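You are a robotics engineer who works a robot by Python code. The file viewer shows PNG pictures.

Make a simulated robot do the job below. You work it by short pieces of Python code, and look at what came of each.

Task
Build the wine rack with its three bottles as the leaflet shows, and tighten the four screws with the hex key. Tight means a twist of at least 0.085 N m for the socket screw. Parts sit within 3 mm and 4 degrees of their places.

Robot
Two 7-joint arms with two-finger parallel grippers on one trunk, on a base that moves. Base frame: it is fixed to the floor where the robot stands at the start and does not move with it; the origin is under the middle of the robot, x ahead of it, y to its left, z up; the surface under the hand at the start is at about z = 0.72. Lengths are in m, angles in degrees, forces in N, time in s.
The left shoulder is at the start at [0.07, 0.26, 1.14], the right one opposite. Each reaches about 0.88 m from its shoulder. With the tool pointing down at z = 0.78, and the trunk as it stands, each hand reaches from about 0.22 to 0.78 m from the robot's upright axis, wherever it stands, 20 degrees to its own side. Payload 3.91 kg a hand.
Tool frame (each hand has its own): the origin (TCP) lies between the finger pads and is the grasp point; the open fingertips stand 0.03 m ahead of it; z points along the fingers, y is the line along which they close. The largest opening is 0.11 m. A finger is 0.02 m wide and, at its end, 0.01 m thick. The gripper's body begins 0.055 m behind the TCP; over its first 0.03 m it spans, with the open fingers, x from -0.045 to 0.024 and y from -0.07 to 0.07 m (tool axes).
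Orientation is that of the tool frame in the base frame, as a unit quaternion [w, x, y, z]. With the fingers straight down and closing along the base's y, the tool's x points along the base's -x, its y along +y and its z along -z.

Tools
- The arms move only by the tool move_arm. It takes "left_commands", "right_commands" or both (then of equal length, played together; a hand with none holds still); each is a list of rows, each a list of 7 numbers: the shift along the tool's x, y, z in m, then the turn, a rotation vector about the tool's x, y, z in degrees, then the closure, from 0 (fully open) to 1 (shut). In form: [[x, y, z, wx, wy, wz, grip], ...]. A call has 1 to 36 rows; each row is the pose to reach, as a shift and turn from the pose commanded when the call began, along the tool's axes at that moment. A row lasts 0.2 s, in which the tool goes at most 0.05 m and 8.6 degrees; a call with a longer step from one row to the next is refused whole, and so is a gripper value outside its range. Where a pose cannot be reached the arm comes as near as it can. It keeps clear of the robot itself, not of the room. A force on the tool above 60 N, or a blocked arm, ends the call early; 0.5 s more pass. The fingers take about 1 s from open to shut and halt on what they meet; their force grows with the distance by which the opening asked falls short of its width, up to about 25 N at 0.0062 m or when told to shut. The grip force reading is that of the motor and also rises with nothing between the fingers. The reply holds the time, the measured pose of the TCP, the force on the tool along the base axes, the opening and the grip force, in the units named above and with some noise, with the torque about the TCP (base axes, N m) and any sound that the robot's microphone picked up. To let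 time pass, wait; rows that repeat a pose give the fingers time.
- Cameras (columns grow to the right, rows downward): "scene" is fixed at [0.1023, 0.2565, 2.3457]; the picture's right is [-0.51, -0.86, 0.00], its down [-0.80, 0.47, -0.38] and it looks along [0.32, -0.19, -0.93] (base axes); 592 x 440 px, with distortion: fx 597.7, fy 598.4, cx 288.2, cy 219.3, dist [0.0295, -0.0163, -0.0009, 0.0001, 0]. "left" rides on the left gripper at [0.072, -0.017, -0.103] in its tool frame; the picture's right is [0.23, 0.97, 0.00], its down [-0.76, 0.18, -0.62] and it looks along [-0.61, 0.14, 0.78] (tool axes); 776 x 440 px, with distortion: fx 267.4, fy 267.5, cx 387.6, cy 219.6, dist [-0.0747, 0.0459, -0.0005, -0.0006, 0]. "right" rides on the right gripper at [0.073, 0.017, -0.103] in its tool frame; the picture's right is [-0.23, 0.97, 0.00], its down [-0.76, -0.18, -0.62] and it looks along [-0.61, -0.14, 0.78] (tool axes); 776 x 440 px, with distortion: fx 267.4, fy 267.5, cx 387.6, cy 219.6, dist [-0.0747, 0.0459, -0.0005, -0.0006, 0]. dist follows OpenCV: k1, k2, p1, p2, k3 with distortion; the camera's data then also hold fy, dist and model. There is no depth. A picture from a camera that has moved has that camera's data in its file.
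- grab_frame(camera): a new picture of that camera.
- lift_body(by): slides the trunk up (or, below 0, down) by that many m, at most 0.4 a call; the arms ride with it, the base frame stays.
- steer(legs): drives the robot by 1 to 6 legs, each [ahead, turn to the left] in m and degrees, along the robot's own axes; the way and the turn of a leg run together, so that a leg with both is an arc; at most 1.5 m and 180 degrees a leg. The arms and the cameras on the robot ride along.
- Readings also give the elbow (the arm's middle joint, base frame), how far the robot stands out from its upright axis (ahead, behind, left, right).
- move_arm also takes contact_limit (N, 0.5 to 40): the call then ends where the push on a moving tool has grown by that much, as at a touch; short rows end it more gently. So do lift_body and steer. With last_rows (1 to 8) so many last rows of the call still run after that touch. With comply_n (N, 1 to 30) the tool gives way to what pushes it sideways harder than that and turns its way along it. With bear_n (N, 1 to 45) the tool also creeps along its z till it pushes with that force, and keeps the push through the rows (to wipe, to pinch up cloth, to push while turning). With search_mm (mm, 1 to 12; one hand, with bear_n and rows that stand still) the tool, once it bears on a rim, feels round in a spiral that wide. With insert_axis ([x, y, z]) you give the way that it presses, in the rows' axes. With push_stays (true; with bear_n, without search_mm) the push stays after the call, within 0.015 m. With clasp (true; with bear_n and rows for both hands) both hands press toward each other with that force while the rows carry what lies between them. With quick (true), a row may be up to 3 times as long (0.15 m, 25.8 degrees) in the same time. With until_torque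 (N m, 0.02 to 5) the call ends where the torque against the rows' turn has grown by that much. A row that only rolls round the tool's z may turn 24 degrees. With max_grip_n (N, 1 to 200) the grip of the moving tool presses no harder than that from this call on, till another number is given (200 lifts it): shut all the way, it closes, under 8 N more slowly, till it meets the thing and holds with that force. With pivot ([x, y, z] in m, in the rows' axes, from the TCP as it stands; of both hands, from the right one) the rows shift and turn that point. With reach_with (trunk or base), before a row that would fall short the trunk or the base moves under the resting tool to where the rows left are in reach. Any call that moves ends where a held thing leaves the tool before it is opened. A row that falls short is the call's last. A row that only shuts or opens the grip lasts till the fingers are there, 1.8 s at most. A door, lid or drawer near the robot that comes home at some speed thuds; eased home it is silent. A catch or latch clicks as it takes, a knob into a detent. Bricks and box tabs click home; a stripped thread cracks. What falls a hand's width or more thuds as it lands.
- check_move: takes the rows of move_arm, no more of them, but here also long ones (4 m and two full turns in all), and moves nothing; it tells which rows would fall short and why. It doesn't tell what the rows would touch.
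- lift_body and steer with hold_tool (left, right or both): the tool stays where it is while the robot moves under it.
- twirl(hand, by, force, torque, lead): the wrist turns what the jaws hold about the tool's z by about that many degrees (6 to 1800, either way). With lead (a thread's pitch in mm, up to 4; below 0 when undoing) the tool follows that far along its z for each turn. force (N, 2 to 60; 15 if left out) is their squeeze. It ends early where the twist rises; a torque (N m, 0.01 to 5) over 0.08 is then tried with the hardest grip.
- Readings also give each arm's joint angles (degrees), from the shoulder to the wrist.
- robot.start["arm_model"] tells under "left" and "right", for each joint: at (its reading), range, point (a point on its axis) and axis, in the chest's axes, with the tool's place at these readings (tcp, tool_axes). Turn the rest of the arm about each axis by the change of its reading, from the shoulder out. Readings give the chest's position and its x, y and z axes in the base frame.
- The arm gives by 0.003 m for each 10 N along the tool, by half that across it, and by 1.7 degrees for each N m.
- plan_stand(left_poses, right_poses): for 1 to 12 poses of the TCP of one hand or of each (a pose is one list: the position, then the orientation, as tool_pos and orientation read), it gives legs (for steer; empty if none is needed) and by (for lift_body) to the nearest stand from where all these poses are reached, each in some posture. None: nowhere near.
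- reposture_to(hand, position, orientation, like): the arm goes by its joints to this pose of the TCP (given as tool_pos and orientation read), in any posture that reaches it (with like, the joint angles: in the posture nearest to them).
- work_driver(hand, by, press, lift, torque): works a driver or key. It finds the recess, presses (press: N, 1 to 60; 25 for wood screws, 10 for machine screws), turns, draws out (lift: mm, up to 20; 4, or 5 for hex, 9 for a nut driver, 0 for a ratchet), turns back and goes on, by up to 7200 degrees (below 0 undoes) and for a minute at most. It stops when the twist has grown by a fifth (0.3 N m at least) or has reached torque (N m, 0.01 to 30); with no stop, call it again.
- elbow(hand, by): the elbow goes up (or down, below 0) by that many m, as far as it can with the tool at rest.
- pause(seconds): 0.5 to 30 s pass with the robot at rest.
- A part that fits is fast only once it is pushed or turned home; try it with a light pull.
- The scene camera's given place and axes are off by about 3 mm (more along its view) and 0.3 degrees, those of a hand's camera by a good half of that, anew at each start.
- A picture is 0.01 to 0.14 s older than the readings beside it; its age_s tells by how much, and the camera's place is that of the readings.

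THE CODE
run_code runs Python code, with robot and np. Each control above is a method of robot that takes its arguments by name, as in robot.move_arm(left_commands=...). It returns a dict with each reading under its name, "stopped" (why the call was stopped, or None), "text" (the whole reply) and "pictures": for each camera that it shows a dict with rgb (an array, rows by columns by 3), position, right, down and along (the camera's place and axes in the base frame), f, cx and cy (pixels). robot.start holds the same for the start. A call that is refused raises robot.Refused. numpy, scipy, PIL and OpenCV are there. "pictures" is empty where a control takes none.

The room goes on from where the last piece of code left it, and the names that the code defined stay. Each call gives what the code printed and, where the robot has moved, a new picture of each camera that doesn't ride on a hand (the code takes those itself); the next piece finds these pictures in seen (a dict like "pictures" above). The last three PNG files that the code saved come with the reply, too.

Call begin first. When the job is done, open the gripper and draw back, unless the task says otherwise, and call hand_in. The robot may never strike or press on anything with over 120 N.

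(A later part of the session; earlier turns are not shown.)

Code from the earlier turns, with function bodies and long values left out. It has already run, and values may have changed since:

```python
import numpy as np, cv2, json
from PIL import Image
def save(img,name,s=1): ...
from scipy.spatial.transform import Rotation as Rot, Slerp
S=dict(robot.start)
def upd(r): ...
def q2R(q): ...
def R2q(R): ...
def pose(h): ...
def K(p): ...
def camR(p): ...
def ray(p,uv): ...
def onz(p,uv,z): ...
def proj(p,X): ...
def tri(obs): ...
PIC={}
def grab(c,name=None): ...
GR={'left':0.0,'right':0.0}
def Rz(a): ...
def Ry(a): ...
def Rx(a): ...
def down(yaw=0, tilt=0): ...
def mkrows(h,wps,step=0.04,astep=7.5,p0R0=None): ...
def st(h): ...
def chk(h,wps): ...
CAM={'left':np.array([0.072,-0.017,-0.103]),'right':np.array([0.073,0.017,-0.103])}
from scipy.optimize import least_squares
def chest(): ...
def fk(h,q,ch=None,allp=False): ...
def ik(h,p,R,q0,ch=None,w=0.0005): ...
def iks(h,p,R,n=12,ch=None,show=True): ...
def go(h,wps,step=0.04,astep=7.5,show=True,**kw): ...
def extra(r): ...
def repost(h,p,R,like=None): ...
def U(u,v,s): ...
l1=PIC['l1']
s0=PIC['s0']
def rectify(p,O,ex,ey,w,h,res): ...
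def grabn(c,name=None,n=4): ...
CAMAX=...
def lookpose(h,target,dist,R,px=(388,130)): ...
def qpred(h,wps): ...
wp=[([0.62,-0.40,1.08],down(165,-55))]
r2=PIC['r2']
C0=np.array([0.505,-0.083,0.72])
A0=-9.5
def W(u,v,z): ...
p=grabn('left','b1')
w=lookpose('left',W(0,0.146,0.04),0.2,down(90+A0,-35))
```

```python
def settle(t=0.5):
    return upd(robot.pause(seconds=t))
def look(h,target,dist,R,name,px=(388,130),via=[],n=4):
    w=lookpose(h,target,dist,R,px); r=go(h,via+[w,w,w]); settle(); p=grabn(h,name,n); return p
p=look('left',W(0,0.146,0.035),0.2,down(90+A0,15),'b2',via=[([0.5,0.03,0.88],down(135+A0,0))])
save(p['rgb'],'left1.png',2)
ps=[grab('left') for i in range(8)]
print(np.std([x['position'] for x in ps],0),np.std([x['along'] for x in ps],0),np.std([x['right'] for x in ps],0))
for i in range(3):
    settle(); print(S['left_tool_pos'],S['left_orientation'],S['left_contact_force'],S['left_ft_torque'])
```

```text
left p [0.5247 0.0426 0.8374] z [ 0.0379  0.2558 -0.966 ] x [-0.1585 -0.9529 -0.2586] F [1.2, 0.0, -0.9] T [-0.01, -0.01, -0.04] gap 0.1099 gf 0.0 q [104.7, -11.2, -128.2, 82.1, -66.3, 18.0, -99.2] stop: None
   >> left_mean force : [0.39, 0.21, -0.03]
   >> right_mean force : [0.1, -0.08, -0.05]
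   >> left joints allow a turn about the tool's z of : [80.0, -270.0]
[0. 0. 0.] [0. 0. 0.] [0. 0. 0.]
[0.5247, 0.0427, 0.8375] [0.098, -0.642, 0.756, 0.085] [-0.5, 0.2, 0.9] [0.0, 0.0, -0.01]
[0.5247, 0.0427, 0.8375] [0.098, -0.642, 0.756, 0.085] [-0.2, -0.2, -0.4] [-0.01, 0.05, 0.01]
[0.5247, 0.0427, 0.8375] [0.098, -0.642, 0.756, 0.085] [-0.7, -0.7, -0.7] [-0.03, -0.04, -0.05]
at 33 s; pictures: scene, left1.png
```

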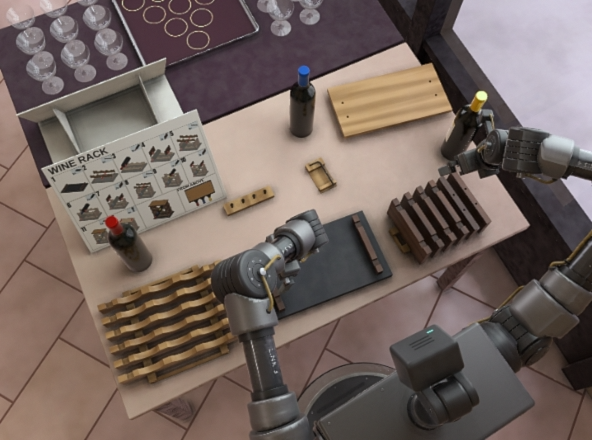

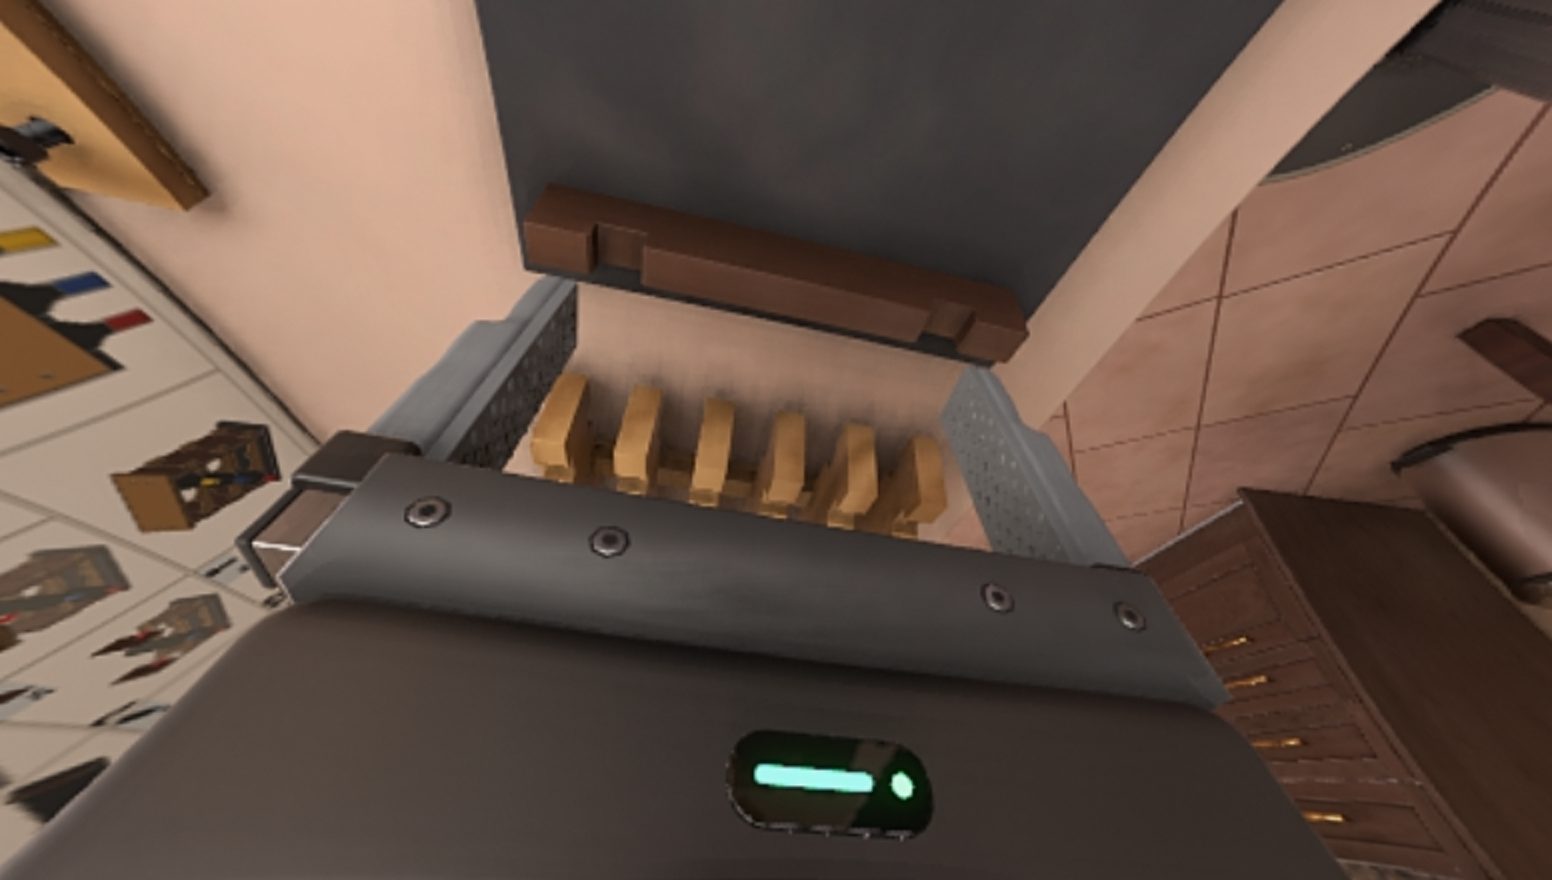

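```python
def crop(p,x0,y0,x1,y1,s,name=None,gain=1.0,pts=None,segs=None,gamma=1.0):
    im=p['rgb'][y0:y1,x0:x1].astype(float)/255
    im=np.clip((im*gain)**gamma,0,1)
    im=cv2.resize((im*255).astype(np.uint8),None,fx=s,fy=s,interpolation=cv2.INTER_CUBIC)
    tk=10 if s>=6 else 20 if s>=3 else 50
    f=lambda uv:(int(round(((uv[0]-x0+.5)*s-.5)*16)),int(round(((uv[1]-y0+.5)*s-.5)*16)))
    for x in range(-(-x0//tk)*tk,x1,tk):
        X=int((x-x0+.5)*s); cv2.line(im,(X,0),(X,8),(0,255,0),1); cv2.putText(im,str(x),(X-12,20),0,0.4,(0,255,0),1)
    for y in range(-(-y0//tk)*tk,y1,tk):
        Y=int((y-y0+.5)*s); cv2.line(im,(0,Y),(8,Y),(0,255,0),1); cv2.putText(im,str(y),(10,Y+4),0,0.4,(0,255,0),1)
    if segs is not None:
        for a,b in segs:
            X=np.linspace(a,b,12)
            if ((X-p['position'])@camR(p))[:,2].min()<0.02: continue
            uv=proj(p,X)
            if np.abs(uv).max()>3000: continue
            for i in range(11): cv2.line(im,f(uv[i]),f(uv[i+1]),(0,255,255),1,cv2.LINE_AA,4)
    if pts is not None:
        for uv in pts: cv2.circle(im,f(uv),32,(255,0,0),1,cv2.LINE_AA,4)
    if name: Image.fromarray(im).save(name)
    return im
p=look('left',W(0,0,0.02),0.3,down(90+A0,-22),'b3')
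p=look('left',W(0,0,0.02),0.3,down(180+A0,-22),'b4',via=[([0.5,-0.05,0.93],down(135+A0,-20))])
p=look('left',W(0,-0.146,0.04),0.22,down(180+A0,-22),'b5',px=(388,140))
p=look('left',W(0,0,0.02),0.3,down(270+A0,-22),'b6',via=[([0.5,-0.1,0.93],down(225+A0,-20))])
im=np.vstack([np.hstack([PIC['b3']['rgb'][:300],PIC['b4']['rgb'][:300]]),np.hstack([PIC['b5']['rgb'][:300],PIC['b6']['rgb'][:300]])]); save(im,'m.png')
crop(PIC['b2'],250,80,530,200,6,'c1.png',gamma=0.6)
crop(PIC['b1'],310,0,470,270,5,'c2.png',gamma=0.7);
```

```text
left p [ 0.5201 -0.0436  0.9138] z [-0.0633 -0.3695 -0.9271] x [-0.1557 -0.9139  0.3749] F [0.7, 0.2, -0.4] T [-0.01, -0.02, 0.0] gap 0.1099 gf 0.0 q [103.9, 5.7, -110.1, 89.9, -48.8, 18.7, -99.4] stop: None
   >> left_mean force : [-0.61, -0.32, 0.44]
   >> right_mean force : [-0.07, -0.1, 0.12]
   >> left joints allow a turn about the tool's z of : [90.0, -280.0]
left p [ 0.4634 -0.0687  0.9185] z [ 0.3709 -0.0642 -0.9264] x [ 0.9139 -0.152   0.3764] F [0.0, 0.3, 0.2] T [0.01, 0.01, -0.01] gap 0.1099 gf 0.1 q [109.3, -11.2, -106.5, 104.3, -71.6, -7.8, 15.8] stop: None
   >> left_mean force : [-0.26, 0.02, -0.15]
   >> right_mean force : [0.0, -0.09, -0.15]
   >> left joints allow a turn about the tool's z of : [190.0, -160.0]
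left p [ 0.4566 -0.1632  0.8806] z [ 0.3705 -0.0685 -0.9263] x [ 0.9136 -0.1531  0.3767] F [-0.6, 0.8, -1.2] T [-0.03, 0.02, -0.02] gap 0.1099 gf 0.1 q [94.0, -23.5, -97.2, 80.7, -83.5, -17.0, 5.1] stop: None
   >> left hand out of reach, approached as far as the arm can : row 4 (row 4: joint 2, 5 at its end (1 is at the shoulder); short by 0.03 m and 0.0 degrees)
   >> left joints allow a turn about the tool's z of : [170.0, -160.0]
left p [ 0.4707 -0.1445  0.8955] z [ 0.3637  0.0048 -0.9315] x [0.9298 0.0581 0.3634] F [-0.4, -0.7, -0.1] T [0.02, 0.02, 0.01] gap 0.1099 gf 0.0 q [99.0, -23.5, -100.2, 80.0, -83.2, -10.2, 17.3] stop: None
   >> left hand out of reach, approached as far as the arm can : row 3 (row 3: joint 2, 5 at its end (1 is at the shoulder); short by 0.011 m and 7.0 degrees)
   >> left joints allow a turn about the tool's z of : [190.0, -150.0]
at 44 s; pictures: scene, m.png, c1.png, c2.png
```

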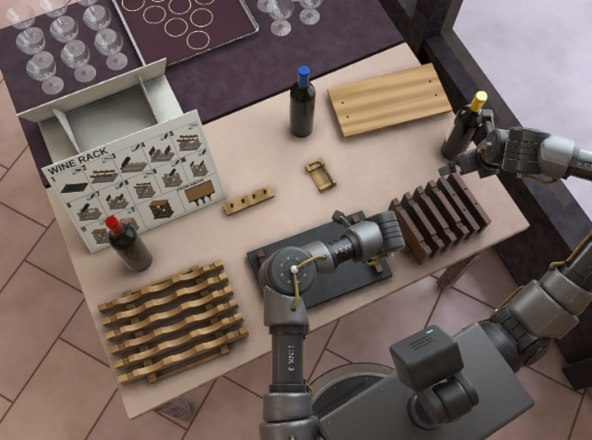

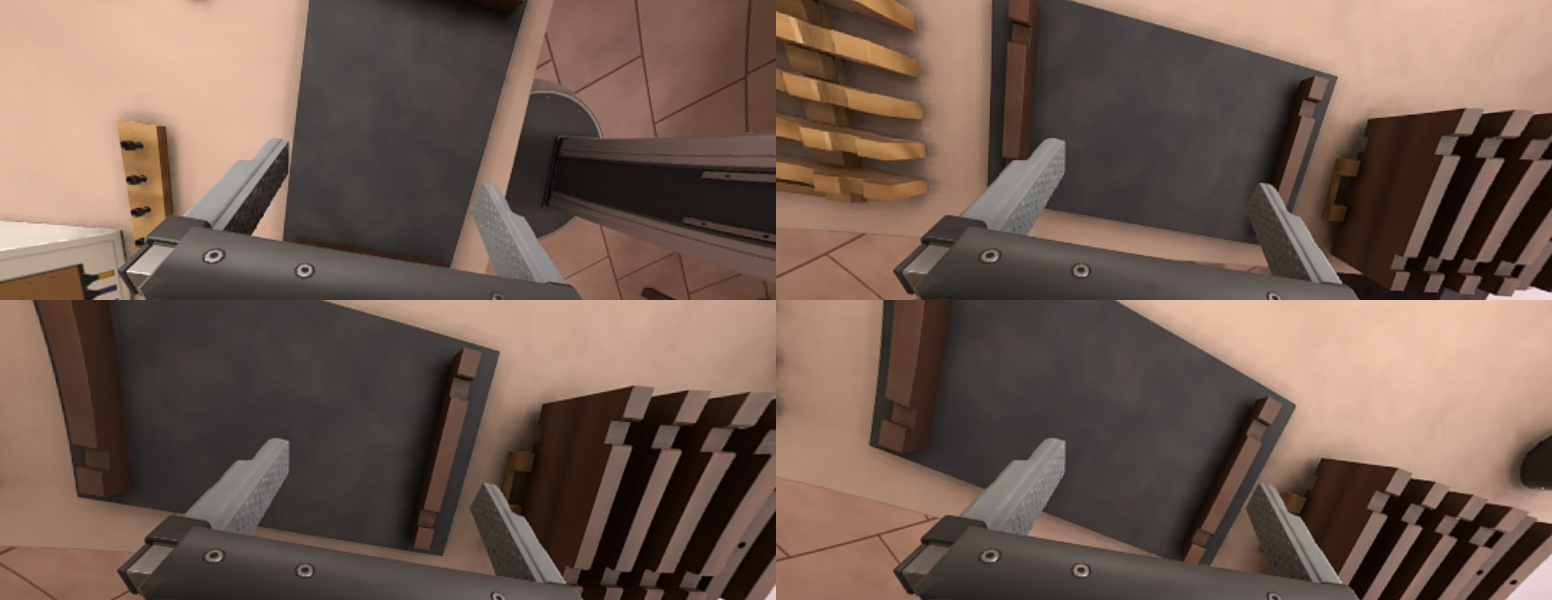

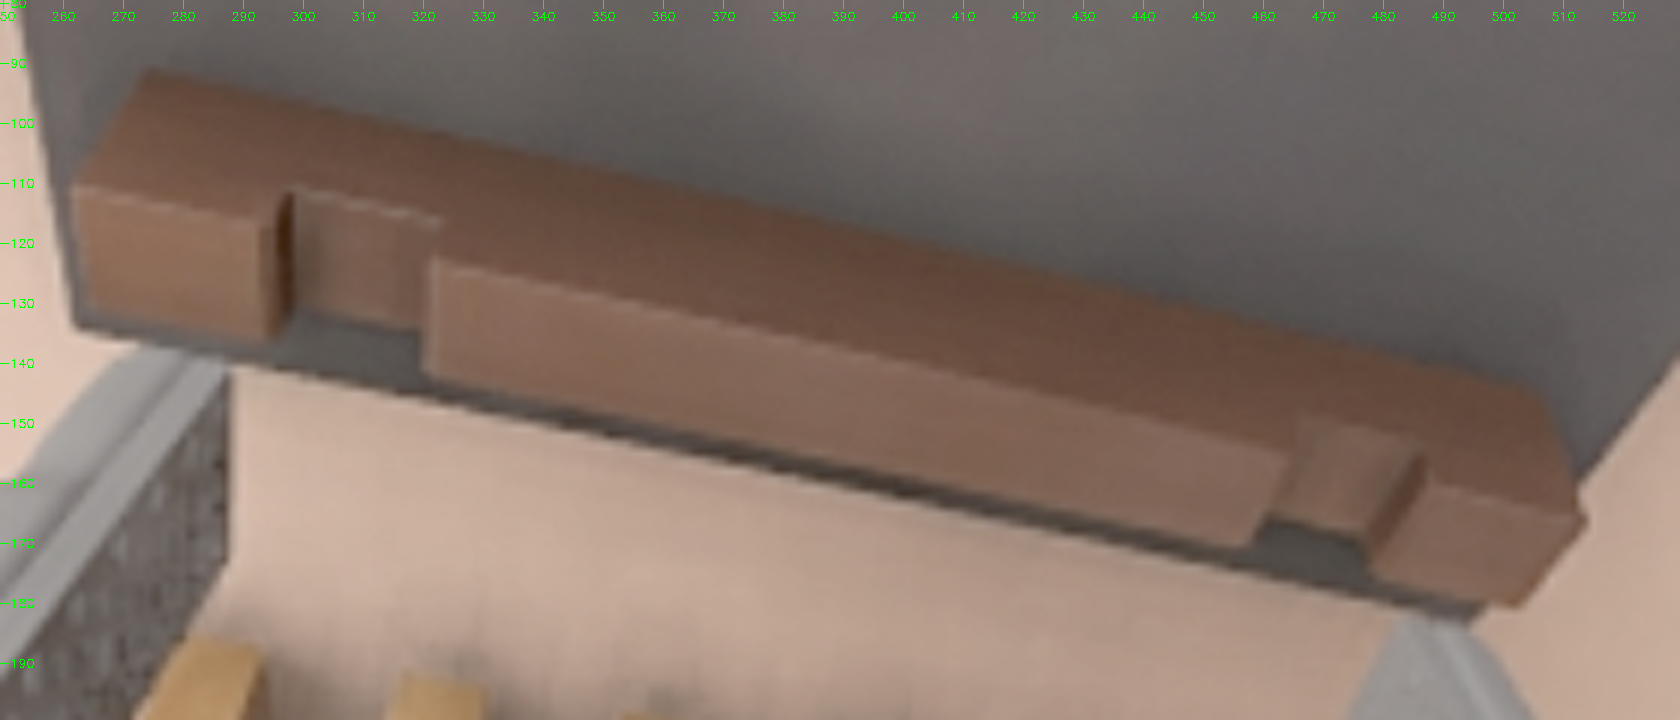

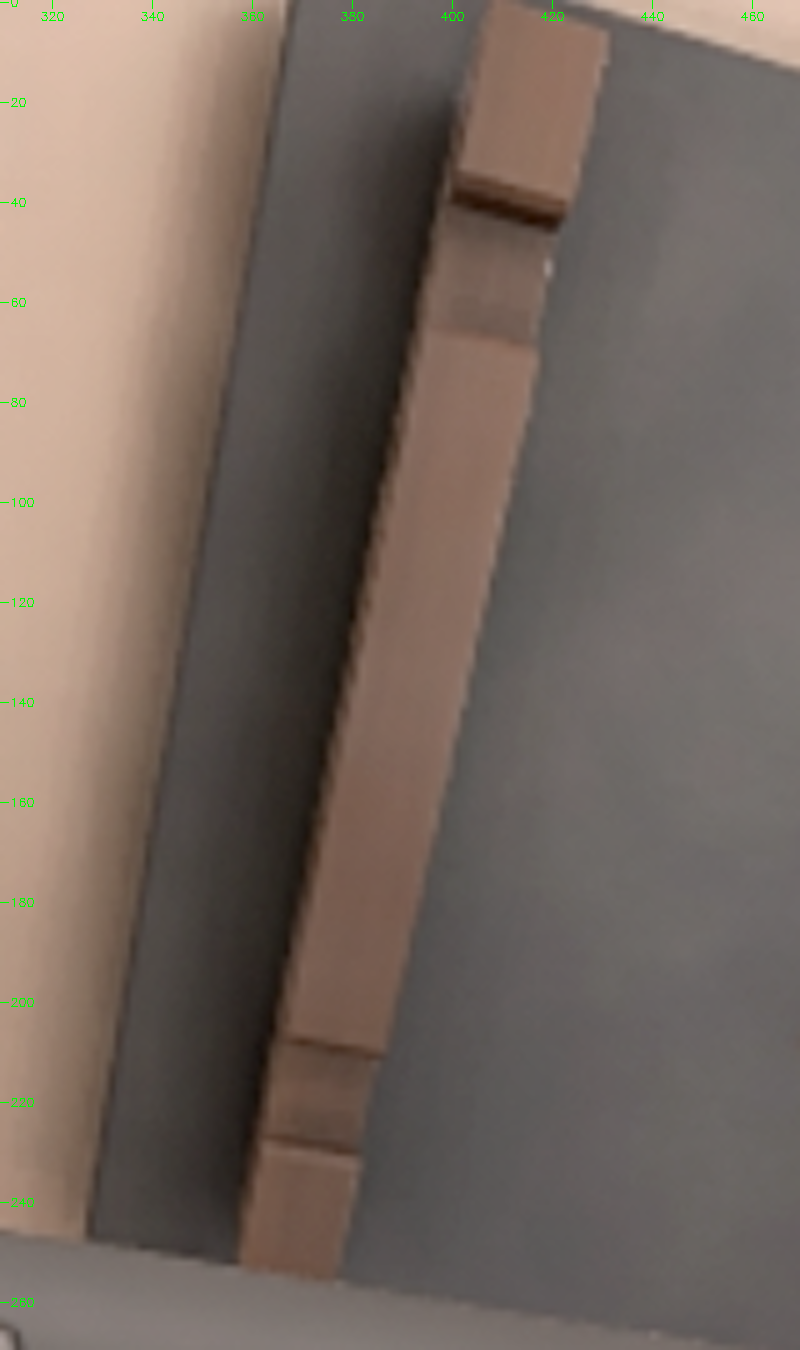

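```python
def go(h,wps,step=0.04,astep=7.5,show=True,check=True,hold=0,**kw):
    if isinstance(wps,tuple): wps=[wps]
    rows=mkrows(h,wps,step,astep); rows+= [rows[-1]]*hold
    assert len(rows)<=36,len(rows)
    if check:
        c=robot.check_move(**{h+'_commands':rows})
        if 'every row is in reach' not in c['text']: raise RuntimeError(c['text'])
    r=upd(robot.move_arm(**{h+'_commands':rows},**kw)); 
    if r['stopped'] is None: GR[h]=rows[-1][6]
    if show or r['stopped']: st(h)
    extra(r)
    return r
def extra(r):
    for k,v in r.items():
        if k not in robot.start and k!='pictures' and k!='taken' and 'allow a turn' not in k and 'mean force' not in k: print('   >>',k,':',v)
r=go('left',[([0.5,-0.05,0.95],down(180+A0,-20))])
b1,b2=PIC['b1'],PIC['b2']
def L(X): return Rz(A0).T@(np.array(X)-C0)
for n,a,b in [('far in',(431,6.5),(261.5,110)),('far notch out-edge in',(423.5,40),(293,116.5)),('far notch out-edge out',(401.5,34),(294,136.5)),('far notch in-edge in',(417.5,69),(322,122.5)),('far notch in-edge out',(395,65),(321.5,141.5)),('near notch in-edge in',(386,210),(464,156)),('near notch in-edge out',(366.5,207),(457,170.5)),('near notch out in',(381.5,231),(486,159.5)),('near notch out out',(362,227.5),(477.5,175))]:
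    X,e=tri([(b1,a),(b2,b)]); print(n,L(X)*1000,np.round(np.array(e)*1000,1))
```

```text
left p [ 0.4984 -0.0495  0.9491] z [ 0.339  -0.0596 -0.9389] x [ 0.9263 -0.1534  0.3442] F [0.5, -0.6, 1.0] T [0.01, 0.01, 0.01] gap 0.1099 gf 0.1 q [112.1, -6.7, -106.3, 100.0, -70.1, -1.5, 7.4] stop: None
far in [ 83.1743 137.9399  45.859 ] [0.7 0.7]
far notch out-edge in [ 63.4829 137.9807  45.6279] [0.7 0.7]
far notch out-edge out [ 63.1765 153.1527  46.3806] [0.8 0.8]
far notch in-edge in [ 45.0474 137.7263  45.8862] [0.4 0.4]
far notch in-edge out [ 44.4026 153.2432  45.5821] [0.9 0.9]
near notch in-edge in [-55.045  138.1911  46.968 ] [1.1 1.1]
near notch in-edge out [-56.1905 153.0573  45.8854] [0.8 0.8]
near notch out in [-72.5854 137.9395  45.3942] [1.4 1.4]
near notch out out [-73.186  153.3192  45.4794] [0.7 0.7]
at 45 s; pictures: scene
```

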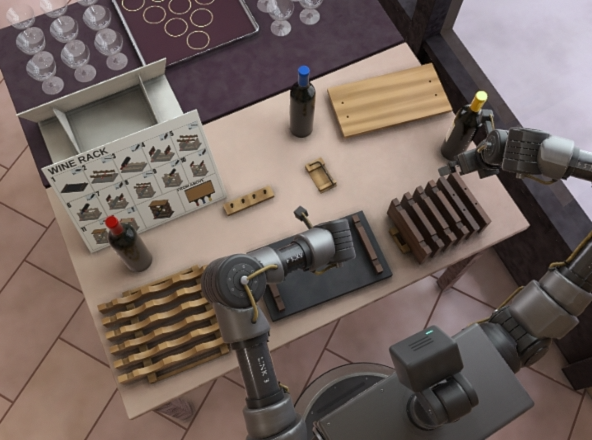

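```python
from scipy.ndimage import map_coordinates, gaussian_filter
settle()
MOUNT={}
for h in('left','right'):
    p=grab(h); tp,tR=pose(h)
    Rc=tR.T@camR(p); tc=tR.T@(p['position']-tp); print(h,tc,Rc.T)
    M=CAMAX[h].T; u,s,vt=np.linalg.svd(M); MOUNT[h]=(tc,u@vt)
def grabn(c,name=None,n=4):
    ps=[grab(c) for i in range(n)]
    p=dict(ps[-1]); p['rgb']=np.clip(np.mean([x['rgb'].astype(float) for x in ps],0)+.5,0,255).astype(np.uint8)
    p['cam']=c
    if c!='scene': p['gap']=S[c+'_finger_gap']; p['tcp']=np.array(S[c+'_tool_pos'])
    if name: PIC[name]=p
    return p
for k,p in PIC.items():
    p['cam']='scene' if k.startswith('s') else 'right' if k in('r1','r2') else 'left'; p['gap']=0.11
def toolpose(p):
    tc,Rc=MOUNT[p['cam']]; R=camR(p)@Rc.T; return np.array(p['position'])-R@tc,R
CAL={'left':np.zeros(6),'right':np.zeros(6),'scene':np.zeros(6)}
def cal(p,c=None):
    c=CAL[p['cam']] if c is None else c
    R=camR(p); q=dict(p); q['position']=np.array(p['position'])+R@c[:3]; R=R@Rot.from_rotvec(c[3:]).as_matrix()
    q['right'],q['down'],q['along']=R.T; return q
def fproj(p,X):
    Xc=(X-p['position'])@np.array([p['right'],p['down'],p['along']]).T
    x=Xc[:,0]/Xc[:,2];y=Xc[:,1]/Xc[:,2];k1,k2,p1,p2,k3=p['dist'];r2=x*x+y*y;f=1+k1*r2+k2*r2*r2
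    return np.c_[(x*f+2*p1*x*y+p2*(r2+2*x*x))*p['f']+p['cx'],(y*f+p1*(r2+2*y*y)+2*p2*x*y)*p['fy']+p['cy']],Xc[:,2]
def hitbox(o,X,box,m=0.0):
    c,R,lo,hi=box; ol=R.T@(o-c); d=(X-o)@R; d=np.where(np.abs(d)<1e-12,1e-12,d)
    t1=(np.array(lo)-m-ol)/d; t2=(np.array(hi)+m-ol)/d
    tn=np.minimum(t1,t2).max(1); tf=np.maximum(t1,t2).min(1)
    return (tn<tf)&(tn<1)&(tf>0)
def gripboxes(p):
    if p['cam']=='scene': return []
    c,R=toolpose(p); g=p['gap']/2
    B=[(c,R,(-0.05,-0.078,-0.09),(0.027,0.078,-0.052))]
    for s in(1,-1):
        y=sorted([s*(g-0.002),s*(g+0.014)]); B.append((c,R,(-0.013,y[0],-0.06),(0.013,y[1],0.033)))
        y=sorted([s*(g-0.002),s*(g+0.022)]); B.append((c,R,(-0.015,y[0],-0.06),(0.015,y[1],0.008)))
        y=sorted([s*(g-0.002),s*(g+0.033)]); B.append((c,R,(-0.02,y[0],-0.07),(0.022,y[1],-0.04)))
    return B
def gimg(p):
    if 'g' not in p: p['g']=[gaussian_filter(np.sqrt(p['rgb'][...,i].astype(float)+4)*16,0.6) for i in range(3)]
    return p['g']
def find_edges(p,segs,boxes,rad,ds=0.003,minc=2.5,margin=0.0015):
    out=[];GB=gripboxes(p);pc=cal(p);G=gimg(p);H,Wd=G[0].shape
    ts=np.arange(-rad,rad+.01,0.25)
    for i,(a,b) in enumerate(segs):
        Ln=np.linalg.norm(b-a); n=max(2,int(Ln/ds)); mm=min(margin/Ln,0.3); t=np.linspace(mm,1-mm,n); X=a+t[:,None]*(b-a)
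        uv,z=fproj(pc,X); uv2,_=fproj(pc,X+(b-a)/Ln*1e-4)
        Xc=(X-pc['position'])@camR(pc)
        ok=(z>0.03)&(uv[:,0]>4)&(uv[:,0]<Wd-5)&(uv[:,1]>4)&(uv[:,1]<H-5)&(np.hypot(Xc[:,0],Xc[:,1])<1.8*z)
        for bx in GB: ok&=~hitbox(pc['position'],X,bx)
        for bx in boxes: ok&=~hitbox(pc['position'],X,bx,-0.0004)
        if not ok.any(): continue
        t,uv,uv2=t[ok],uv[ok],uv2[ok]
        tg=uv2-uv; tg/=np.linalg.norm(tg,axis=1)[:,None]; nr=np.c_[-tg[:,1],tg[:,0]]
        gr=0
        for ch in G:
            pr=0
            for o in(-1,0,1):
                P=uv[:,None]+o*tg[:,None]+ts[None,:,None]*nr[:,None]
                pr=pr+map_coordinates(ch,[(P+.5*nr[:,None])[...,1],(P+.5*nr[:,None])[...,0]],order=1)-map_coordinates(ch,[(P-.5*nr[:,None])[...,1],(P-.5*nr[:,None])[...,0]],order=1)
            gr=gr+(pr/3)**2
        gr=np.sqrt(gr/3); j=gr.argmax(1)
        for k in range(len(t)):
            if 0<j[k]<len(ts)-1 and gr[k,j[k]]>minc:
                lo,hi=max(0,j[k]-3),min(len(ts),j[k]+4); w=np.maximum(gr[k,lo:hi]-0.6*gr[k,j[k]],0)
                off=(w*ts[lo:hi]).sum()/w.sum()
                out.append((i,t[k],*(uv[k]+off*nr[k]),*nr[k],min(1,gr[k,j[k]]/10)))
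    return np.array(out).reshape(-1,7)
def fit(model,P,free,pics,rads=(5,3,2,1.5),calib=(),prior=None,verbose=True,**kw):
    P=dict(P); prior=prior or {}; P0=dict(P)
    for rad in rads:
        obs=[]
        for p in pics:
            segs,boxes=model(P,p); obs.append(find_edges(p,segs,boxes,rad,**kw))
        def res(x,split=False):
            Q=dict(P); Q.update(zip(free,x[:len(free)])); cs={c:x[len(free)+6*i:len(free)+6*i+6] for i,c in enumerate(calib)}
            rr=[]
            for p,o in zip(pics,obs):
                if len(o)==0: rr.append(np.zeros(0)); continue
                sg=np.array(model(Q,p)[0]); i=o[:,0].astype(int); X=sg[i,0]+o[:,1:2]*(sg[i,1]-sg[i,0])
                uv,_=fproj(cal(p,cs.get(p['cam'])),X); rr.append(((uv-o[:,2:4])*o[:,4:6]).sum(1)*(1 if split else o[:,6]))
            if split: return rr
            for c in calib: rr.append(cs[c]/np.array([.002]*3+[.004]*3)*0.3)
            rr.append(np.array([(Q[k]-P0[k])/s*0.3 for k,s in prior.items()]))
            return np.concatenate(rr)
        x0=np.r_[[P[k] for k in free],np.concatenate([CAL[c] for c in calib]) if calib else []]
        r=least_squares(res,x0,loss='soft_l1' if rad>2.5 else 'cauchy',f_scale=0.4,x_scale='jac',max_nfev=25)
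        P.update(zip(free,map(float,r.x[:len(free)])))
        for i,c in enumerate(calib): CAL[c]=r.x[len(free)+6*i:len(free)+6*i+6]
    if verbose:
        print('n',[len(o) for o in obs],'med',[round(float(np.median(np.abs(x))),2) if len(x) else None for x in res(r.x,True)])
        try: sd=np.sqrt(np.diag(np.linalg.inv(r.jac.T@r.jac)))*0.5
        except Exception: sd=np.zeros(len(r.x))
        print({k:(round(P[k],4 if abs(P[k])<2 else 2),round(float(s),4)) for k,s in zip(free,sd)})
        for c in calib: print(c,CAL[c][:3]*1000,np.degrees(CAL[c][3:]))
    return P
def base_model(P,p=None):
    c=np.array([P['x'],P['y'],0]); R=Rz(P['a']); T=lambda u,v,z:c+R@np.array([u,v,z])
    segs=[];boxes=[]
    bu,bv,zb,zs=P['bu'],P['bv'],P['zb'],P['zs']
    for s in(1,-1):
        segs+=[(T(s*bu,-bv,zb),T(s*bu,bv,zb)),(T(-bu,s*bv,zb),T(bu,s*bv,zb))]
    boxes.append((c,R,(-bu,-bv,0.72),(bu,bv,zb)))
    n0,n1=P['nu']-P['nw']/2,P['nu']+P['nw']/2
    for s in(1,-1):
        v0,v1=s*P['sv']-P['th']/2,s*P['sv']+P['th']/2
        for u0,u1 in[(-P['sl'],-n1),(-n0,n0),(n1,P['sl'])]:
            segs+=[(T(u0,v0,zs),T(u1,v0,zs)),(T(u0,v1,zs),T(u1,v1,zs)),(T(u0,v0,zs),T(u0,v1,zs)),(T(u1,v0,zs),T(u1,v1,zs))]
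            boxes.append((c,R,(u0,v0,zb),(u1,v1,zs)))
        boxes.append((c,R,(-P['sl'],v0,zb),(P['sl'],v1,zs-0.01)))
    return segs,boxes
c=W(-0.005,0,0)
PB=dict(x=c[0],y=c[1],a=A0,bu=0.105,bv=0.18,zb=0.735,zs=0.766,nu=0.059,nw=0.018,sv=0.1455,th=0.015,sl=0.088)
pics=[PIC[k] for k in('b1','b2','b3','b4','b5','b6')]
PB=fit(base_model,PB,list(PB),pics,calib=('left',))
ims=[crop(cal(p),0,0,776,300,1,segs=base_model(PB)[0]) for p in pics]
save(np.vstack([np.hstack(ims[i:i+2]) for i in(0,2,4)]),'m.png')
```

```text
left [ 0.0741 -0.016  -0.1025] [[ 0.2254  0.9743 -0.    ]
 [-0.7626  0.1764 -0.6223]
 [-0.6063  0.1403  0.7828]]
right [ 0.0721  0.0176 -0.1023] [[-0.2262  0.9741  0.0016]
 [-0.7619 -0.1759 -0.6234]
 [-0.607  -0.1422  0.7819]]
n [317, 179, 114, 327, 285, 256] med [0.17, 0.3, 0.12, 0.32, 0.22, 0.23]
{'x': (0.4969, 0.0003), 'y': (-0.0838, 0.0002), 'a': (-9.33, 0.0181), 'bu': (0.1055, 0.0001), 'bv': (0.1808, 0.0001), 'zb': (0.745, 0.0008), 'zs': (0.7741, 0.0008), 'nu': (0.0599, 0.0001), 'nw': (0.0188, 0.0002), 'sv': (0.1453, 0.0001), 'th': (0.0163, 0.0001), 'sl': (0.0901, 0.0002)}
left [ 2.323   6.6499 -8.3847] [ 0.2919 -0.0889  0.1076]
at 45 s; pictures: scene, m.png
```

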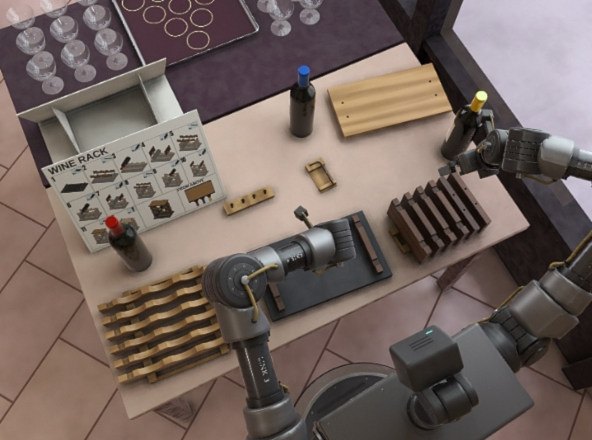

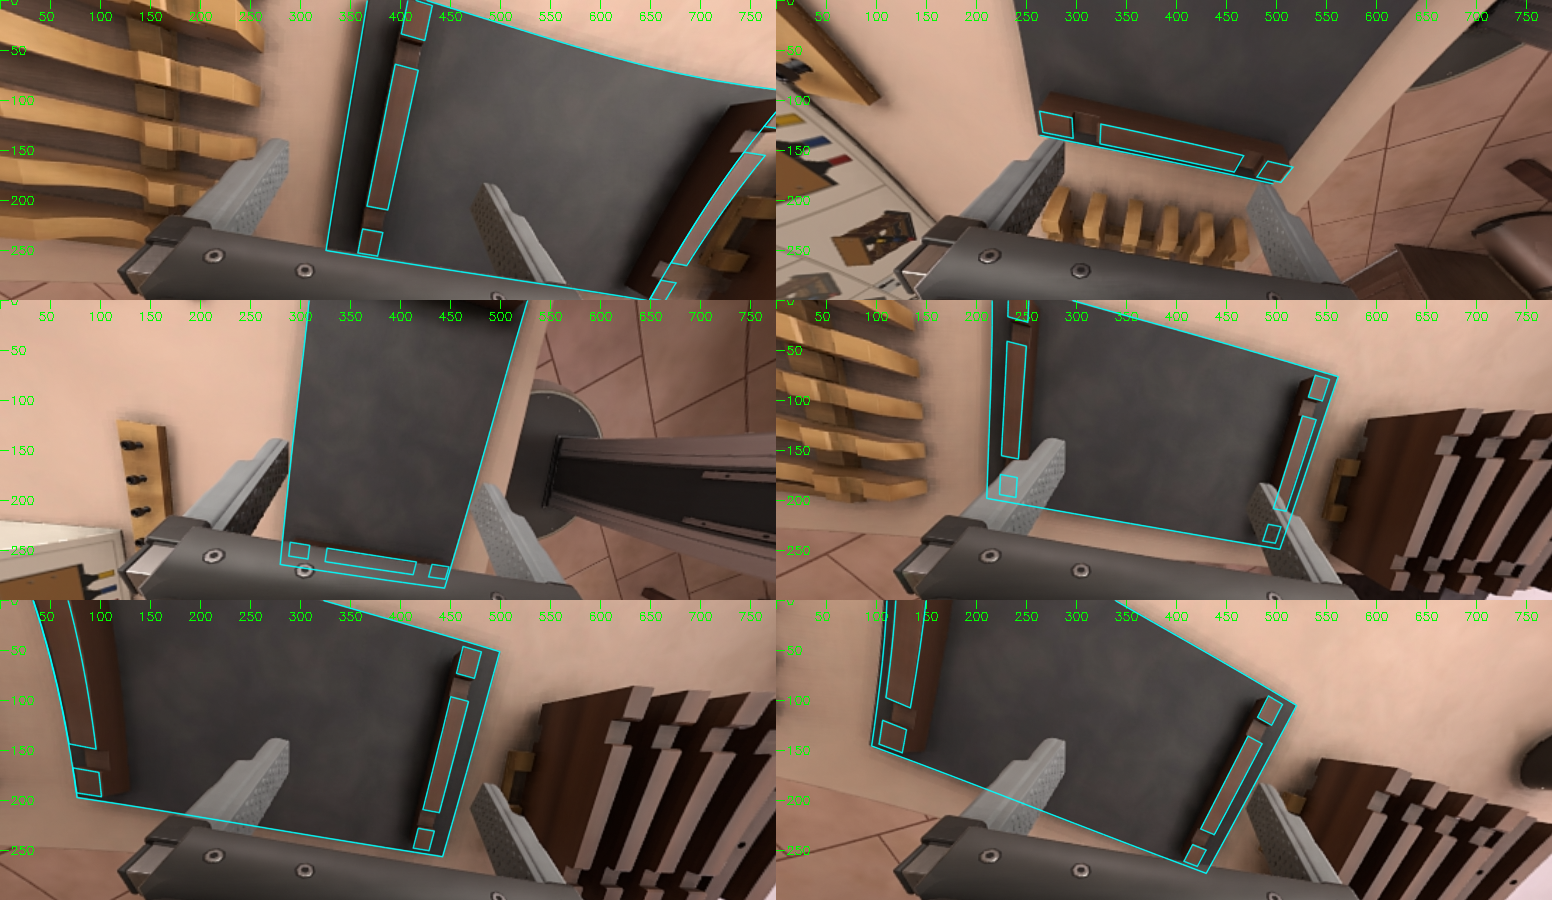

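```python
def grabn(c,name=None,n=3):
    ps=[grab(c) for i in range(n)]
    p=dict(ps[-1]); p['rgb']=np.clip(np.mean([x['rgb'].astype(float) for x in ps],0)+.5,0,255).astype(np.uint8)
    p['cam']=c
    if c!='scene': p['gap']=S[c+'_finger_gap']; p['tcp']=np.array(S[c+'_tool_pos']); p['quat']=list(S[c+'_orientation']); p['q']=list(S[c+'_joint angles'])
    if name: PIC[name]=p
    return p
def look(h,target,dist,R,name,px=(388,130),via=[],n=3):
    w=lookpose(h,target,dist,R,px); r=go(h,via+[w],hold=2,show=False); settle(); p=grabn(h,name,n)
    tp,tR=pose(h); d=p['position']-tp-tR@CAM[h]
    print(name,'tcp',tp,'err',np.round((tp-w[0])*1000,1),np.round(np.degrees(Rot.from_matrix(tR@R.T).as_rotvec()),2),'camdiff base',np.round(d*1000,1),'rot',np.round(np.degrees(Rot.from_matrix(camR(p)@MOUNT[h][1].T@tR.T).as_rotvec()),2))
    return p
C0=np.array([0.499,-0.083,0.72]); A0=-9.35
look('left',W(0,0.0,0.02),0.33,down(180+A0,-25),'c1')
look('left',W(0,0.0,0.02),0.33,down(225+A0,-10),'c2')
look('left',W(0,0.0,0.02),0.36,down(270+A0,0),'c3',px=(388,110))
look('left',W(0,0.05,0.02),0.3,down(270+A0,-30),'c4')
look('left',W(0,0.05,0.02),0.3,down(180+A0,-40),'c5')
look('left',W(0,0.05,0.02),0.3,down(135+A0,-10),'c6')
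look('left',W(0,0.05,0.02),0.3,down(90+A0,0),'c7')
look('left',W(0,0.05,0.02),0.3,down(45+A0,-10),'c8')
```

```text
c1 tcp [ 0.449  -0.066   0.9438] err [ 1.1 -0.8  0.1] [ 0.02 -0.03 -0.28] camdiff base [ 0.1 -1.4  0.8] rot [ 0.08  0.06 -0.02]
c2 tcp [ 0.4958 -0.0723  0.9514] err [1.2 2.5 0.9] [ 0.15  0.05 -0.11] camdiff base [ 0.9 -0.3  1.5] rot [-0.04  0.03 -0.14]
c3 tcp [ 0.4961 -0.0576  0.9832] err [-0.7 -1.2  0.5] [-0.26 -0.22 -0.06] camdiff base [ 0.8 -0.4  1.3] rot [ 0.01  0.09 -0.19]
Traceback (most recent call last):
  File "code21", line 18, in <module>
    look('left',W(0,0.05,0.02),0.3,down(270+A0,-30),'c4')
    ~~~~^^^^^^^^^^^^^^^^^^^^^^^^^^^^^^^^^^^^^^^^^^^^^^^^^
  File "code21", line 10, in look
    w=lookpose(h,target,dist,R,px); r=go(h,via+[w],hold=2,show=False); settle(); p=grabn(h,name,n)
                                      ~~^^^^^^^^^^^^^^^^^^^^^^^^^^^^^
  File "code19", line 8, in go
    if 'every row is in reach' not in c['text']: raise RuntimeError(c['text'])
                                                 ^^^^^^^^^^^^^^^^^^^^^^^^^^^^^
RuntimeError: left hand would fall short: row 2, 3, 4, 5, 6, 7 (row 2: the arm would meet the robot's body; short by 0.003 m and 1.0 degrees; no clear posture reaches the last pose from here; it does with the tool turned by [-24.0, -15.0, -11.0] degrees about the base axes; with reach_with the robot looks for a place from which the rows are in reach)
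at 52 s; pictures: scene
```

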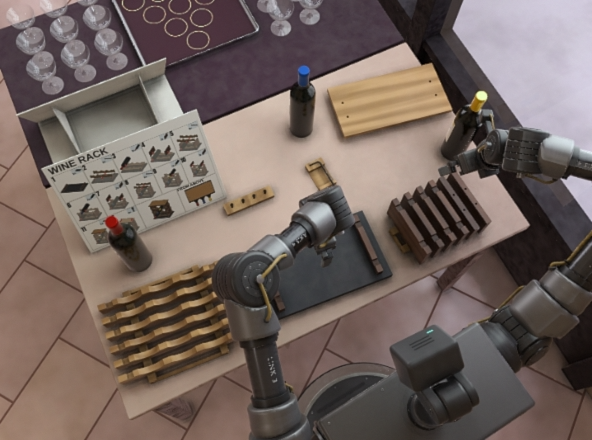

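```python
def tl(*a,**k):
    try: return look(*a,**k)
    except RuntimeError as e: print(a[4],'SKIP',str(e)[:200])
tl('left',W(0,0.05,0.02),0.3,down(240+A0,-25),'c4')
tl('left',W(0,0.05,0.02),0.3,down(180+A0,-40),'c5')
tl('left',W(0,0.05,0.02),0.3,down(135+A0,-10),'c6')
tl('left',W(0,0.05,0.02),0.3,down(90+A0,0),'c7')
tl('left',W(0,0.05,0.02),0.3,down(45+A0,-10),'c8')
tl('left',W(0,0.1,0.02),0.24,down(135+A0,-10),'c9')
tl('left',W(0,0.1,0.02),0.24,down(200+A0,-15),'c10')
tl('left',W(0,0.1,0.02),0.24,down(260+A0,0),'c11')
```

```text
c4 SKIP left hand would fall short: row 6, 7, 8 (row 6: joint 2, 5 at its end (1 is at the shoulder); short by 0.012 m and 6.0 degrees; the last pose is in reach with the trunk moved by 0.2 m; with reach_with
c5 tcp [ 0.415  -0.012   0.8961] err [-0.7 -0.3  1.2] [0.06 0.36 0.21] camdiff base [0.8 0.5 0.8] rot [ 0.07 -0.02 -0.02]
c6 tcp [ 0.5104 -0.026   0.9203] err [-0.1  0.6 -0.7] [-0.15  0.01 -0.02] camdiff base [ 0.9 -1.8  0.2] rot [ 0.08  0.06 -0.07]
c7 tcp [ 0.5091 -0.062   0.9192] err [-0.3  0.2  0.3] [ 0.31 -0.19 -0.06] camdiff base [ 1.2 -1.   0.2] rot [ 0.   -0.08 -0.21]
c8 tcp [ 0.5154 -0.0372  0.9204] err [ 1.2 -0.1 -0.6] [-0.15 -0.04  0.03] camdiff base [-1.1 -0.2  0.9] rot [ 0.02 -0.1  -0.12]
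c9 tcp [0.508  0.0274 0.8634] err [-1.  -0.5  1.4] [0.01 0.07 0.03] camdiff base [ 0.3 -0.8 -0.7] rot [ 0.07 -0.01 -0.  ]
c10 tcp [0.4903 0.0152 0.8601] err [-0.8  1.9 -0.3] [-0.   -0.12 -0.  ] camdiff base [ 2.1 -2.1  0.5] rot [ 0.07  0.11 -0.04]
c11 tcp [0.5171 0.022  0.8612] err [ 1.2 -1.7 -1.3] [ 0.28  0.2  -0.03] camdiff base [ 3.1  0.4 -0.7] rot [-0.13  0.12 -0.1 ]
at 73 s; pictures: scene
```

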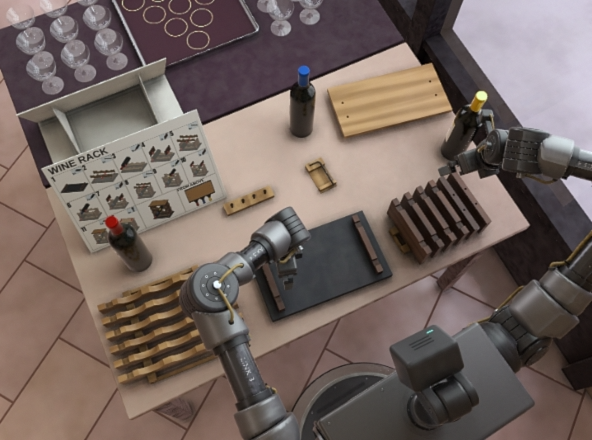

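```python
CAL['left']=np.zeros(6)
names=['b2','b3','b4','c1','c2','c3','c5','c6','c7','c8','c9','c10','c11']
pics=[PIC[k] for k in names]
PB.update(zb=0.737,zs=0.766,x=0.499,y=-0.083)
PB=fit(base_model,PB,list(PB),pics,calib=('left',))
for k in names:
    Q=fit(base_model,PB,['x','y','a'],[PIC[k]],rads=(2,1.5),verbose=False); print(k,np.round([(Q['x']-PB['x'])*1000,(Q['y']-PB['y'])*1000,Q['a']-PB['a']],2))
```

```text
n [206, 132, 409, 437, 302, 372, 440, 381, 325, 286, 260, 280, 248] med [0.24, 0.15, 0.31, 0.43, 0.19, 0.26, 0.51, 0.29, 0.31, 0.24, 0.3, 0.24, 0.37]
{'x': (0.4993, 0.0), 'y': (-0.0822, 0.0), 'a': (-9.51, 0.0236), 'bu': (0.1049, 0.0001), 'bv': (0.1799, 0.0001), 'zb': (0.7393, 0.0001), 'zs': (0.7668, 0.0001), 'nu': (0.0595, 0.0001), 'nw': (0.0179, 0.0002), 'sv': (0.1449, 0.0001), 'th': (0.0161, 0.0001), 'sl': (0.0905, 0.0001)}
left [ 1.0356  0.6675 -2.7948] [ 0.0995 -0.1681  0.1262]
b2 [-0.05 -0.21 -0.07]
b3 [ -4.26 -24.58   0.08]
b4 [ 0.43 -0.11  0.15]
c1 [-0.7  -0.26  0.11]
c2 [0.23 1.11 0.04]
c3 [-0.16 -0.64 -0.13]
c5 [1.43 0.33 0.11]
c6 [-0.07 -0.52  0.08]
c7 [ 0.59  0.31 -0.13]
c8 [-0.24  0.16 -0.07]
c9 [-0.53  0.34  0.16]
c10 [-0.32 -0.08  0.13]
c11 [ 0.98 -0.13  0.09]
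at 73 s; pictures: none, as the robot has not moved
```

```python
names=['c1','c2','c3','c5','c6','c7','c8','c9','c10','c11']
def alt(p,w):
    q=dict(p); R=camR(p)@MOUNT[p['cam']][1].T; q['position']=(1-w)*np.array(p['position'])+w*(p['tcp']+R@CAM[p['cam']]); return q
for w in (0,0.5,1):
    CAL['left']=np.zeros(6); pics=[alt(PIC[k],w) for k in names]
    P2=fit(base_model,PB,list(PB),pics,calib=('left',),rads=(4,3,2))
    E=[]
    for p in pics:
        Q=fit(lambda P,p:base_model({**P,'zb':P2['zb']+P['dz'],'zs':P2['zs']+P['dz']}),{**P2,'dz':0},['x','y','a','dz'],[p],rads=(2,1.5),verbose=False); E.append([(Q['x']-P2['x'])*1000,(Q['y']-P2['y'])*1000,Q['dz']*1000,Q['a']-P2['a']])
    print(w,np.std(E,0)); print(np.round(E,2).T)
```

```text
n [445, 319, 350, 440, 373, 285, 288, 292, 313, 270] med [0.94, 0.2, 0.22, 0.4, 0.25, 0.3, 0.2, 0.12, 0.31, 0.39]
{'x': (0.4993, 0.0), 'y': (-0.0822, 0.0), 'a': (-9.4, 0.0365), 'bu': (0.1047, 0.0001), 'bv': (0.1801, 0.0001), 'zb': (0.7403, 0.0002), 'zs': (0.7672, 0.0002), 'nu': (0.0593, 0.0001), 'nw': (0.0175, 0.0002), 'sv': (0.1452, 0.0001), 'th': (0.0162, 0.0001), 'sl': (0.0903, 0.0002)}
left [-0.1956 -0.1984 -3.3374] [-0.1129  0.0577  0.1221]
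0 [0.5572 0.4291 0.5397 0.0906]
[[-0.92  0.16 -0.02  0.68 -0.21  0.59 -0.21 -0.47 -0.35  0.99]
 [-0.58  0.65 -0.26  0.17 -0.49  0.74  0.21  0.36 -0.12 -0.21]
 [-1.27 -0.71  0.43 -0.11 -0.53 -0.89 -0.5  -0.7   0.33 -1.12]
 [ 0.09  0.1  -0.07  0.13 -0.03 -0.09 -0.08  0.05  0.17  0.08]]
n [443, 318, 354, 428, 374, 287, 286, 286, 315, 275] med [0.38, 0.25, 0.14, 0.28, 0.11, 0.17, 0.18, 0.19, 0.59, 0.22]
{'x': (0.499, 0.0), 'y': (-0.0821, 0.0), 'a': (-9.42, 0.029), 'bu': (0.105, 0.0001), 'bv': (0.1804, 0.0001), 'zb': (0.7399, 0.0002), 'zs': (0.7672, 0.0002), 'nu': (0.0594, 0.0001), 'nw': (0.0173, 0.0002), 'sv': (0.1453, 0.0001), 'th': (0.0163, 0.0001), 'sl': (0.0906, 0.0001)}
left [ 1.2558 -0.1103 -4.5584] [-0.0983 -0.1524  0.0352]
0.5 [0.3711 0.4213 0.3642 0.0838]
[[-0.26  0.37 -0.08  0.96  0.07 -0.03  0.14 -0.11 -0.45  0.28]
 [ 0.09  1.15  0.19 -0.28 -0.18  0.57 -0.22 -0.05  0.49  0.01]
 [-0.72 -0.53  0.34  0.17 -0.03 -0.33 -0.1   0.17  0.52 -0.06]
 [ 0.08  0.09 -0.09  0.13  0.01 -0.1  -0.05  0.06  0.16  0.07]]
n [444, 325, 361, 461, 375, 284, 276, 284, 311, 272] med [0.28, 0.53, 0.14, 0.96, 0.11, 0.35, 0.32, 0.17, 0.68, 0.19]
{'x': (0.4989, 0.0), 'y': (-0.0817, 0.0), 'a': (-9.14, 0.038), 'bu': (0.1048, 0.0001), 'bv': (0.1799, 0.0001), 'zb': (0.7404, 0.0002), 'zs': (0.7676, 0.0002), 'nu': (0.0599, 0.0001), 'nw': (0.0181, 0.0002), 'sv': (0.1448, 0.0001), 'th': (0.0163, 0.0001), 'sl': (0.0924, 0.0002)}
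left [ 2.1333 -0.1676 -4.7918] [-0.1096 -0.1386 -0.2385]
1 [0.4201 0.6226 0.4393 0.0875]
[[-0.21  0.52 -0.    0.36  0.07 -0.79  0.57  0.32 -0.53 -0.01]
 [ 0.02  0.93 -0.14 -1.18 -0.04  0.8  -0.04 -0.3   0.98  0.06]
 [-0.49 -0.7  -0.14  0.49  0.16 -0.44 -0.5   0.58  0.37  0.17]
 [ 0.08  0.01 -0.12  0.15  0.04 -0.13 -0.04  0.08  0.1   0.03]]
at 73 s; pictures: none, as the robot has not moved
```

```python
res=[]
for i,d in enumerate([(0.02,0,0),(-0.02,0,0),(0,0.02,0),(0,-0.02,0),(0,0,-0.02),(0,0,0.01),(0.001,0,0),(0,0,0)]):
    upd(robot.move_arm(left_commands=[[*d,0,0,0,0]]*3+[[0,0,0,0,0,0,0]]*4)); a=np.array(S['left_tool_pos']); settle(); p=grabn('left',n=1)
    if i==0: pref=p
    q=dict(p); 
    for k in('position','right','down','along'): q[k]=pref[k]
    Q=fit(lambda P,p:base_model({**P,'zb':P2['zb']+P['dz'],'zs':P2['zs']+P['dz']}),{**P2,'dz':0},['x','y','dz'],[q],rads=(3,2,1.5),verbose=False)
    print(d,a,S['left_tool_pos'],S['left_orientation'],p['position'],p['along'],np.round([Q['x']*1000,Q['y']*1000,Q['dz']*1000],2),S['chest position'])
```

```text
(0.02, 0, 0) [0.5172 0.023  0.8634] [0.517, 0.0227, 0.8633] [-0.003, 0.816, 0.578, 0.0] [0.5265 0.0953 0.9662] [-0.073  -0.6166 -0.7839] [500.15 -81.51  -0.06] [0.0009, -0.0001, 1.1451]
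(-0.02, 0, 0) [0.5158 0.0234 0.8618] [0.5159, 0.0237, 0.8618] [-0.003, 0.816, 0.578, 0.001] [0.5262 0.0968 0.9642] [-0.0716 -0.6157 -0.7847] [500.05 -82.4    1.81] [0.0003, -0.0004, 1.1445]
(0, 0.02, 0) [0.518  0.0216 0.8622] [0.5179, 0.0217, 0.8623] [-0.003, 0.816, 0.578, 0.0] [0.5266 0.0935 0.9647] [-0.0706 -0.6166 -0.7841] [499.43 -80.87   1.32] [0.0004, -0.0003, 1.1445]
(0, -0.02, 0) [0.5168 0.022  0.8626] [0.517, 0.0219, 0.8626] [-0.003, 0.816, 0.578, 0.0] [0.5256 0.0946 0.9655] [-0.0712 -0.6167 -0.784 ] [500.32 -80.99   1.53] [0.0002, -0.0011, 1.1455]
(0, 0, -0.02) [0.5162 0.0217 0.8629] [0.5163, 0.0217, 0.8629] [-0.003, 0.816, 0.578, 0.0] [0.5267 0.0956 0.9653] [-0.0727 -0.6157 -0.7846] [499.72 -81.16   2.12] [0.0006, -0.0007, 1.1439]
(0, 0, 0.01) [0.5178 0.0219 0.8625] [0.5178, 0.0218, 0.8625] [-0.003, 0.816, 0.578, 0.0] [0.5272 0.0949 0.9652] [-0.0721 -0.6165 -0.784 ] [499.83 -81.22   1.2 ] [0.0007, -0.0006, 1.1439]
(0.001, 0, 0) [0.5172 0.0236 0.862 ] [0.5171, 0.0236, 0.8621] [-0.003, 0.816, 0.578, 0.0] [0.5264 0.096  0.9655] [-0.0707 -0.6163 -0.7843] [499.95 -81.91   1.69] [0.0007, -0.0006, 1.1439]
(0, 0, 0) [0.5172 0.0236 0.8621] [0.5172, 0.0236, 0.8621] [-0.003, 0.816, 0.578, 0.0] [0.5264 0.0961 0.9655] [-0.0707 -0.6163 -0.7843] [499.95 -81.92   1.68] [0.0007, -0.0006, 1.1439]
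at 89 s; pictures: scene
```

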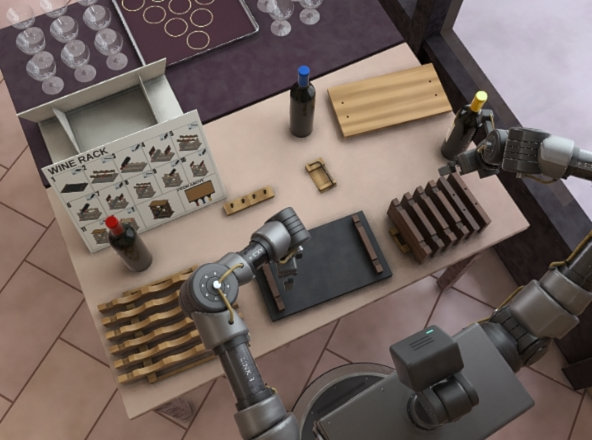

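```python
def alt(p,w=0.5):
    if 'tcp' not in p or p.get('alt'): return p
    q=dict(p); R=camR(p)@MOUNT[p['cam']][1].T; q['position']=(1-w)*np.array(p['position'])+w*(p['tcp']+R@CAM[p['cam']]); q['alt']=True; return q
CAL['left']=np.zeros(6); pics=[alt(PIC[k]) for k in names]
PB=fit(base_model,PB,list(PB),pics,calib=('left',),rads=(4,3,2,1.5))
RC=np.array([0.57,0.34,0.77])
tl('left',RC,0.3,down(180-10,-22),'ra1',px=(388,140),via=[([0.52,0.15,0.95],down(215,-10))])
tl('left',RC+[0.03,-0.03,0],0.26,down(150,5),'ra2',px=(388,150))
tl('left',RC+[0,0.0,0],0.3,down(80,-15),'ra3',px=(388,140))
save(np.vstack([cv2.resize(PIC[k]['rgb'][:290],None,fx=2,fy=2,interpolation=cv2.INTER_CUBIC) for k in('ra1','ra2','ra3')]),'m.png')
```

```text
n [448, 307, 376, 454, 384, 325, 288, 293, 308, 267] med [0.37, 0.25, 0.13, 0.26, 0.13, 0.15, 0.2, 0.19, 0.54, 0.2]
{'x': (0.499, 0.0), 'y': (-0.0821, 0.0), 'a': (-9.43, 0.0282), 'bu': (0.105, 0.0001), 'bv': (0.1805, 0.0001), 'zb': (0.7399, 0.0001), 'zs': (0.7672, 0.0002), 'nu': (0.0593, 0.0001), 'nw': (0.0172, 0.0002), 'sv': (0.1453, 0.0001), 'th': (0.0163, 0.0001), 'sl': (0.0902, 0.0001)}
left [ 1.2979 -0.0807 -4.5616] [-0.0908 -0.161   0.037 ]
ra1 tcp [0.5398 0.3542 0.9462] err [-0.9 -0.2 -0.2] [-0.08 -0.09  0.17] camdiff base [ 1.5  0.4 -0.5] rot [-0.02  0.11 -0.18]
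ra2 tcp [0.6384 0.295  0.9014] err [-1.9 -0.4 -0.1] [-0.04 -0.01 -0.05] camdiff base [ 2.9 -0.3  0.6] rot [-0.02  0.1  -0.25]
ra3 tcp [0.5835 0.348  0.9488] err [ 2.9  0.1 -0.1] [ 0.09  0.22 -0.09] camdiff base [ 1.2 -1.   0.3] rot [-0.05  0.05 -0.1 ]
at 97 s; pictures: scene, m.png
```

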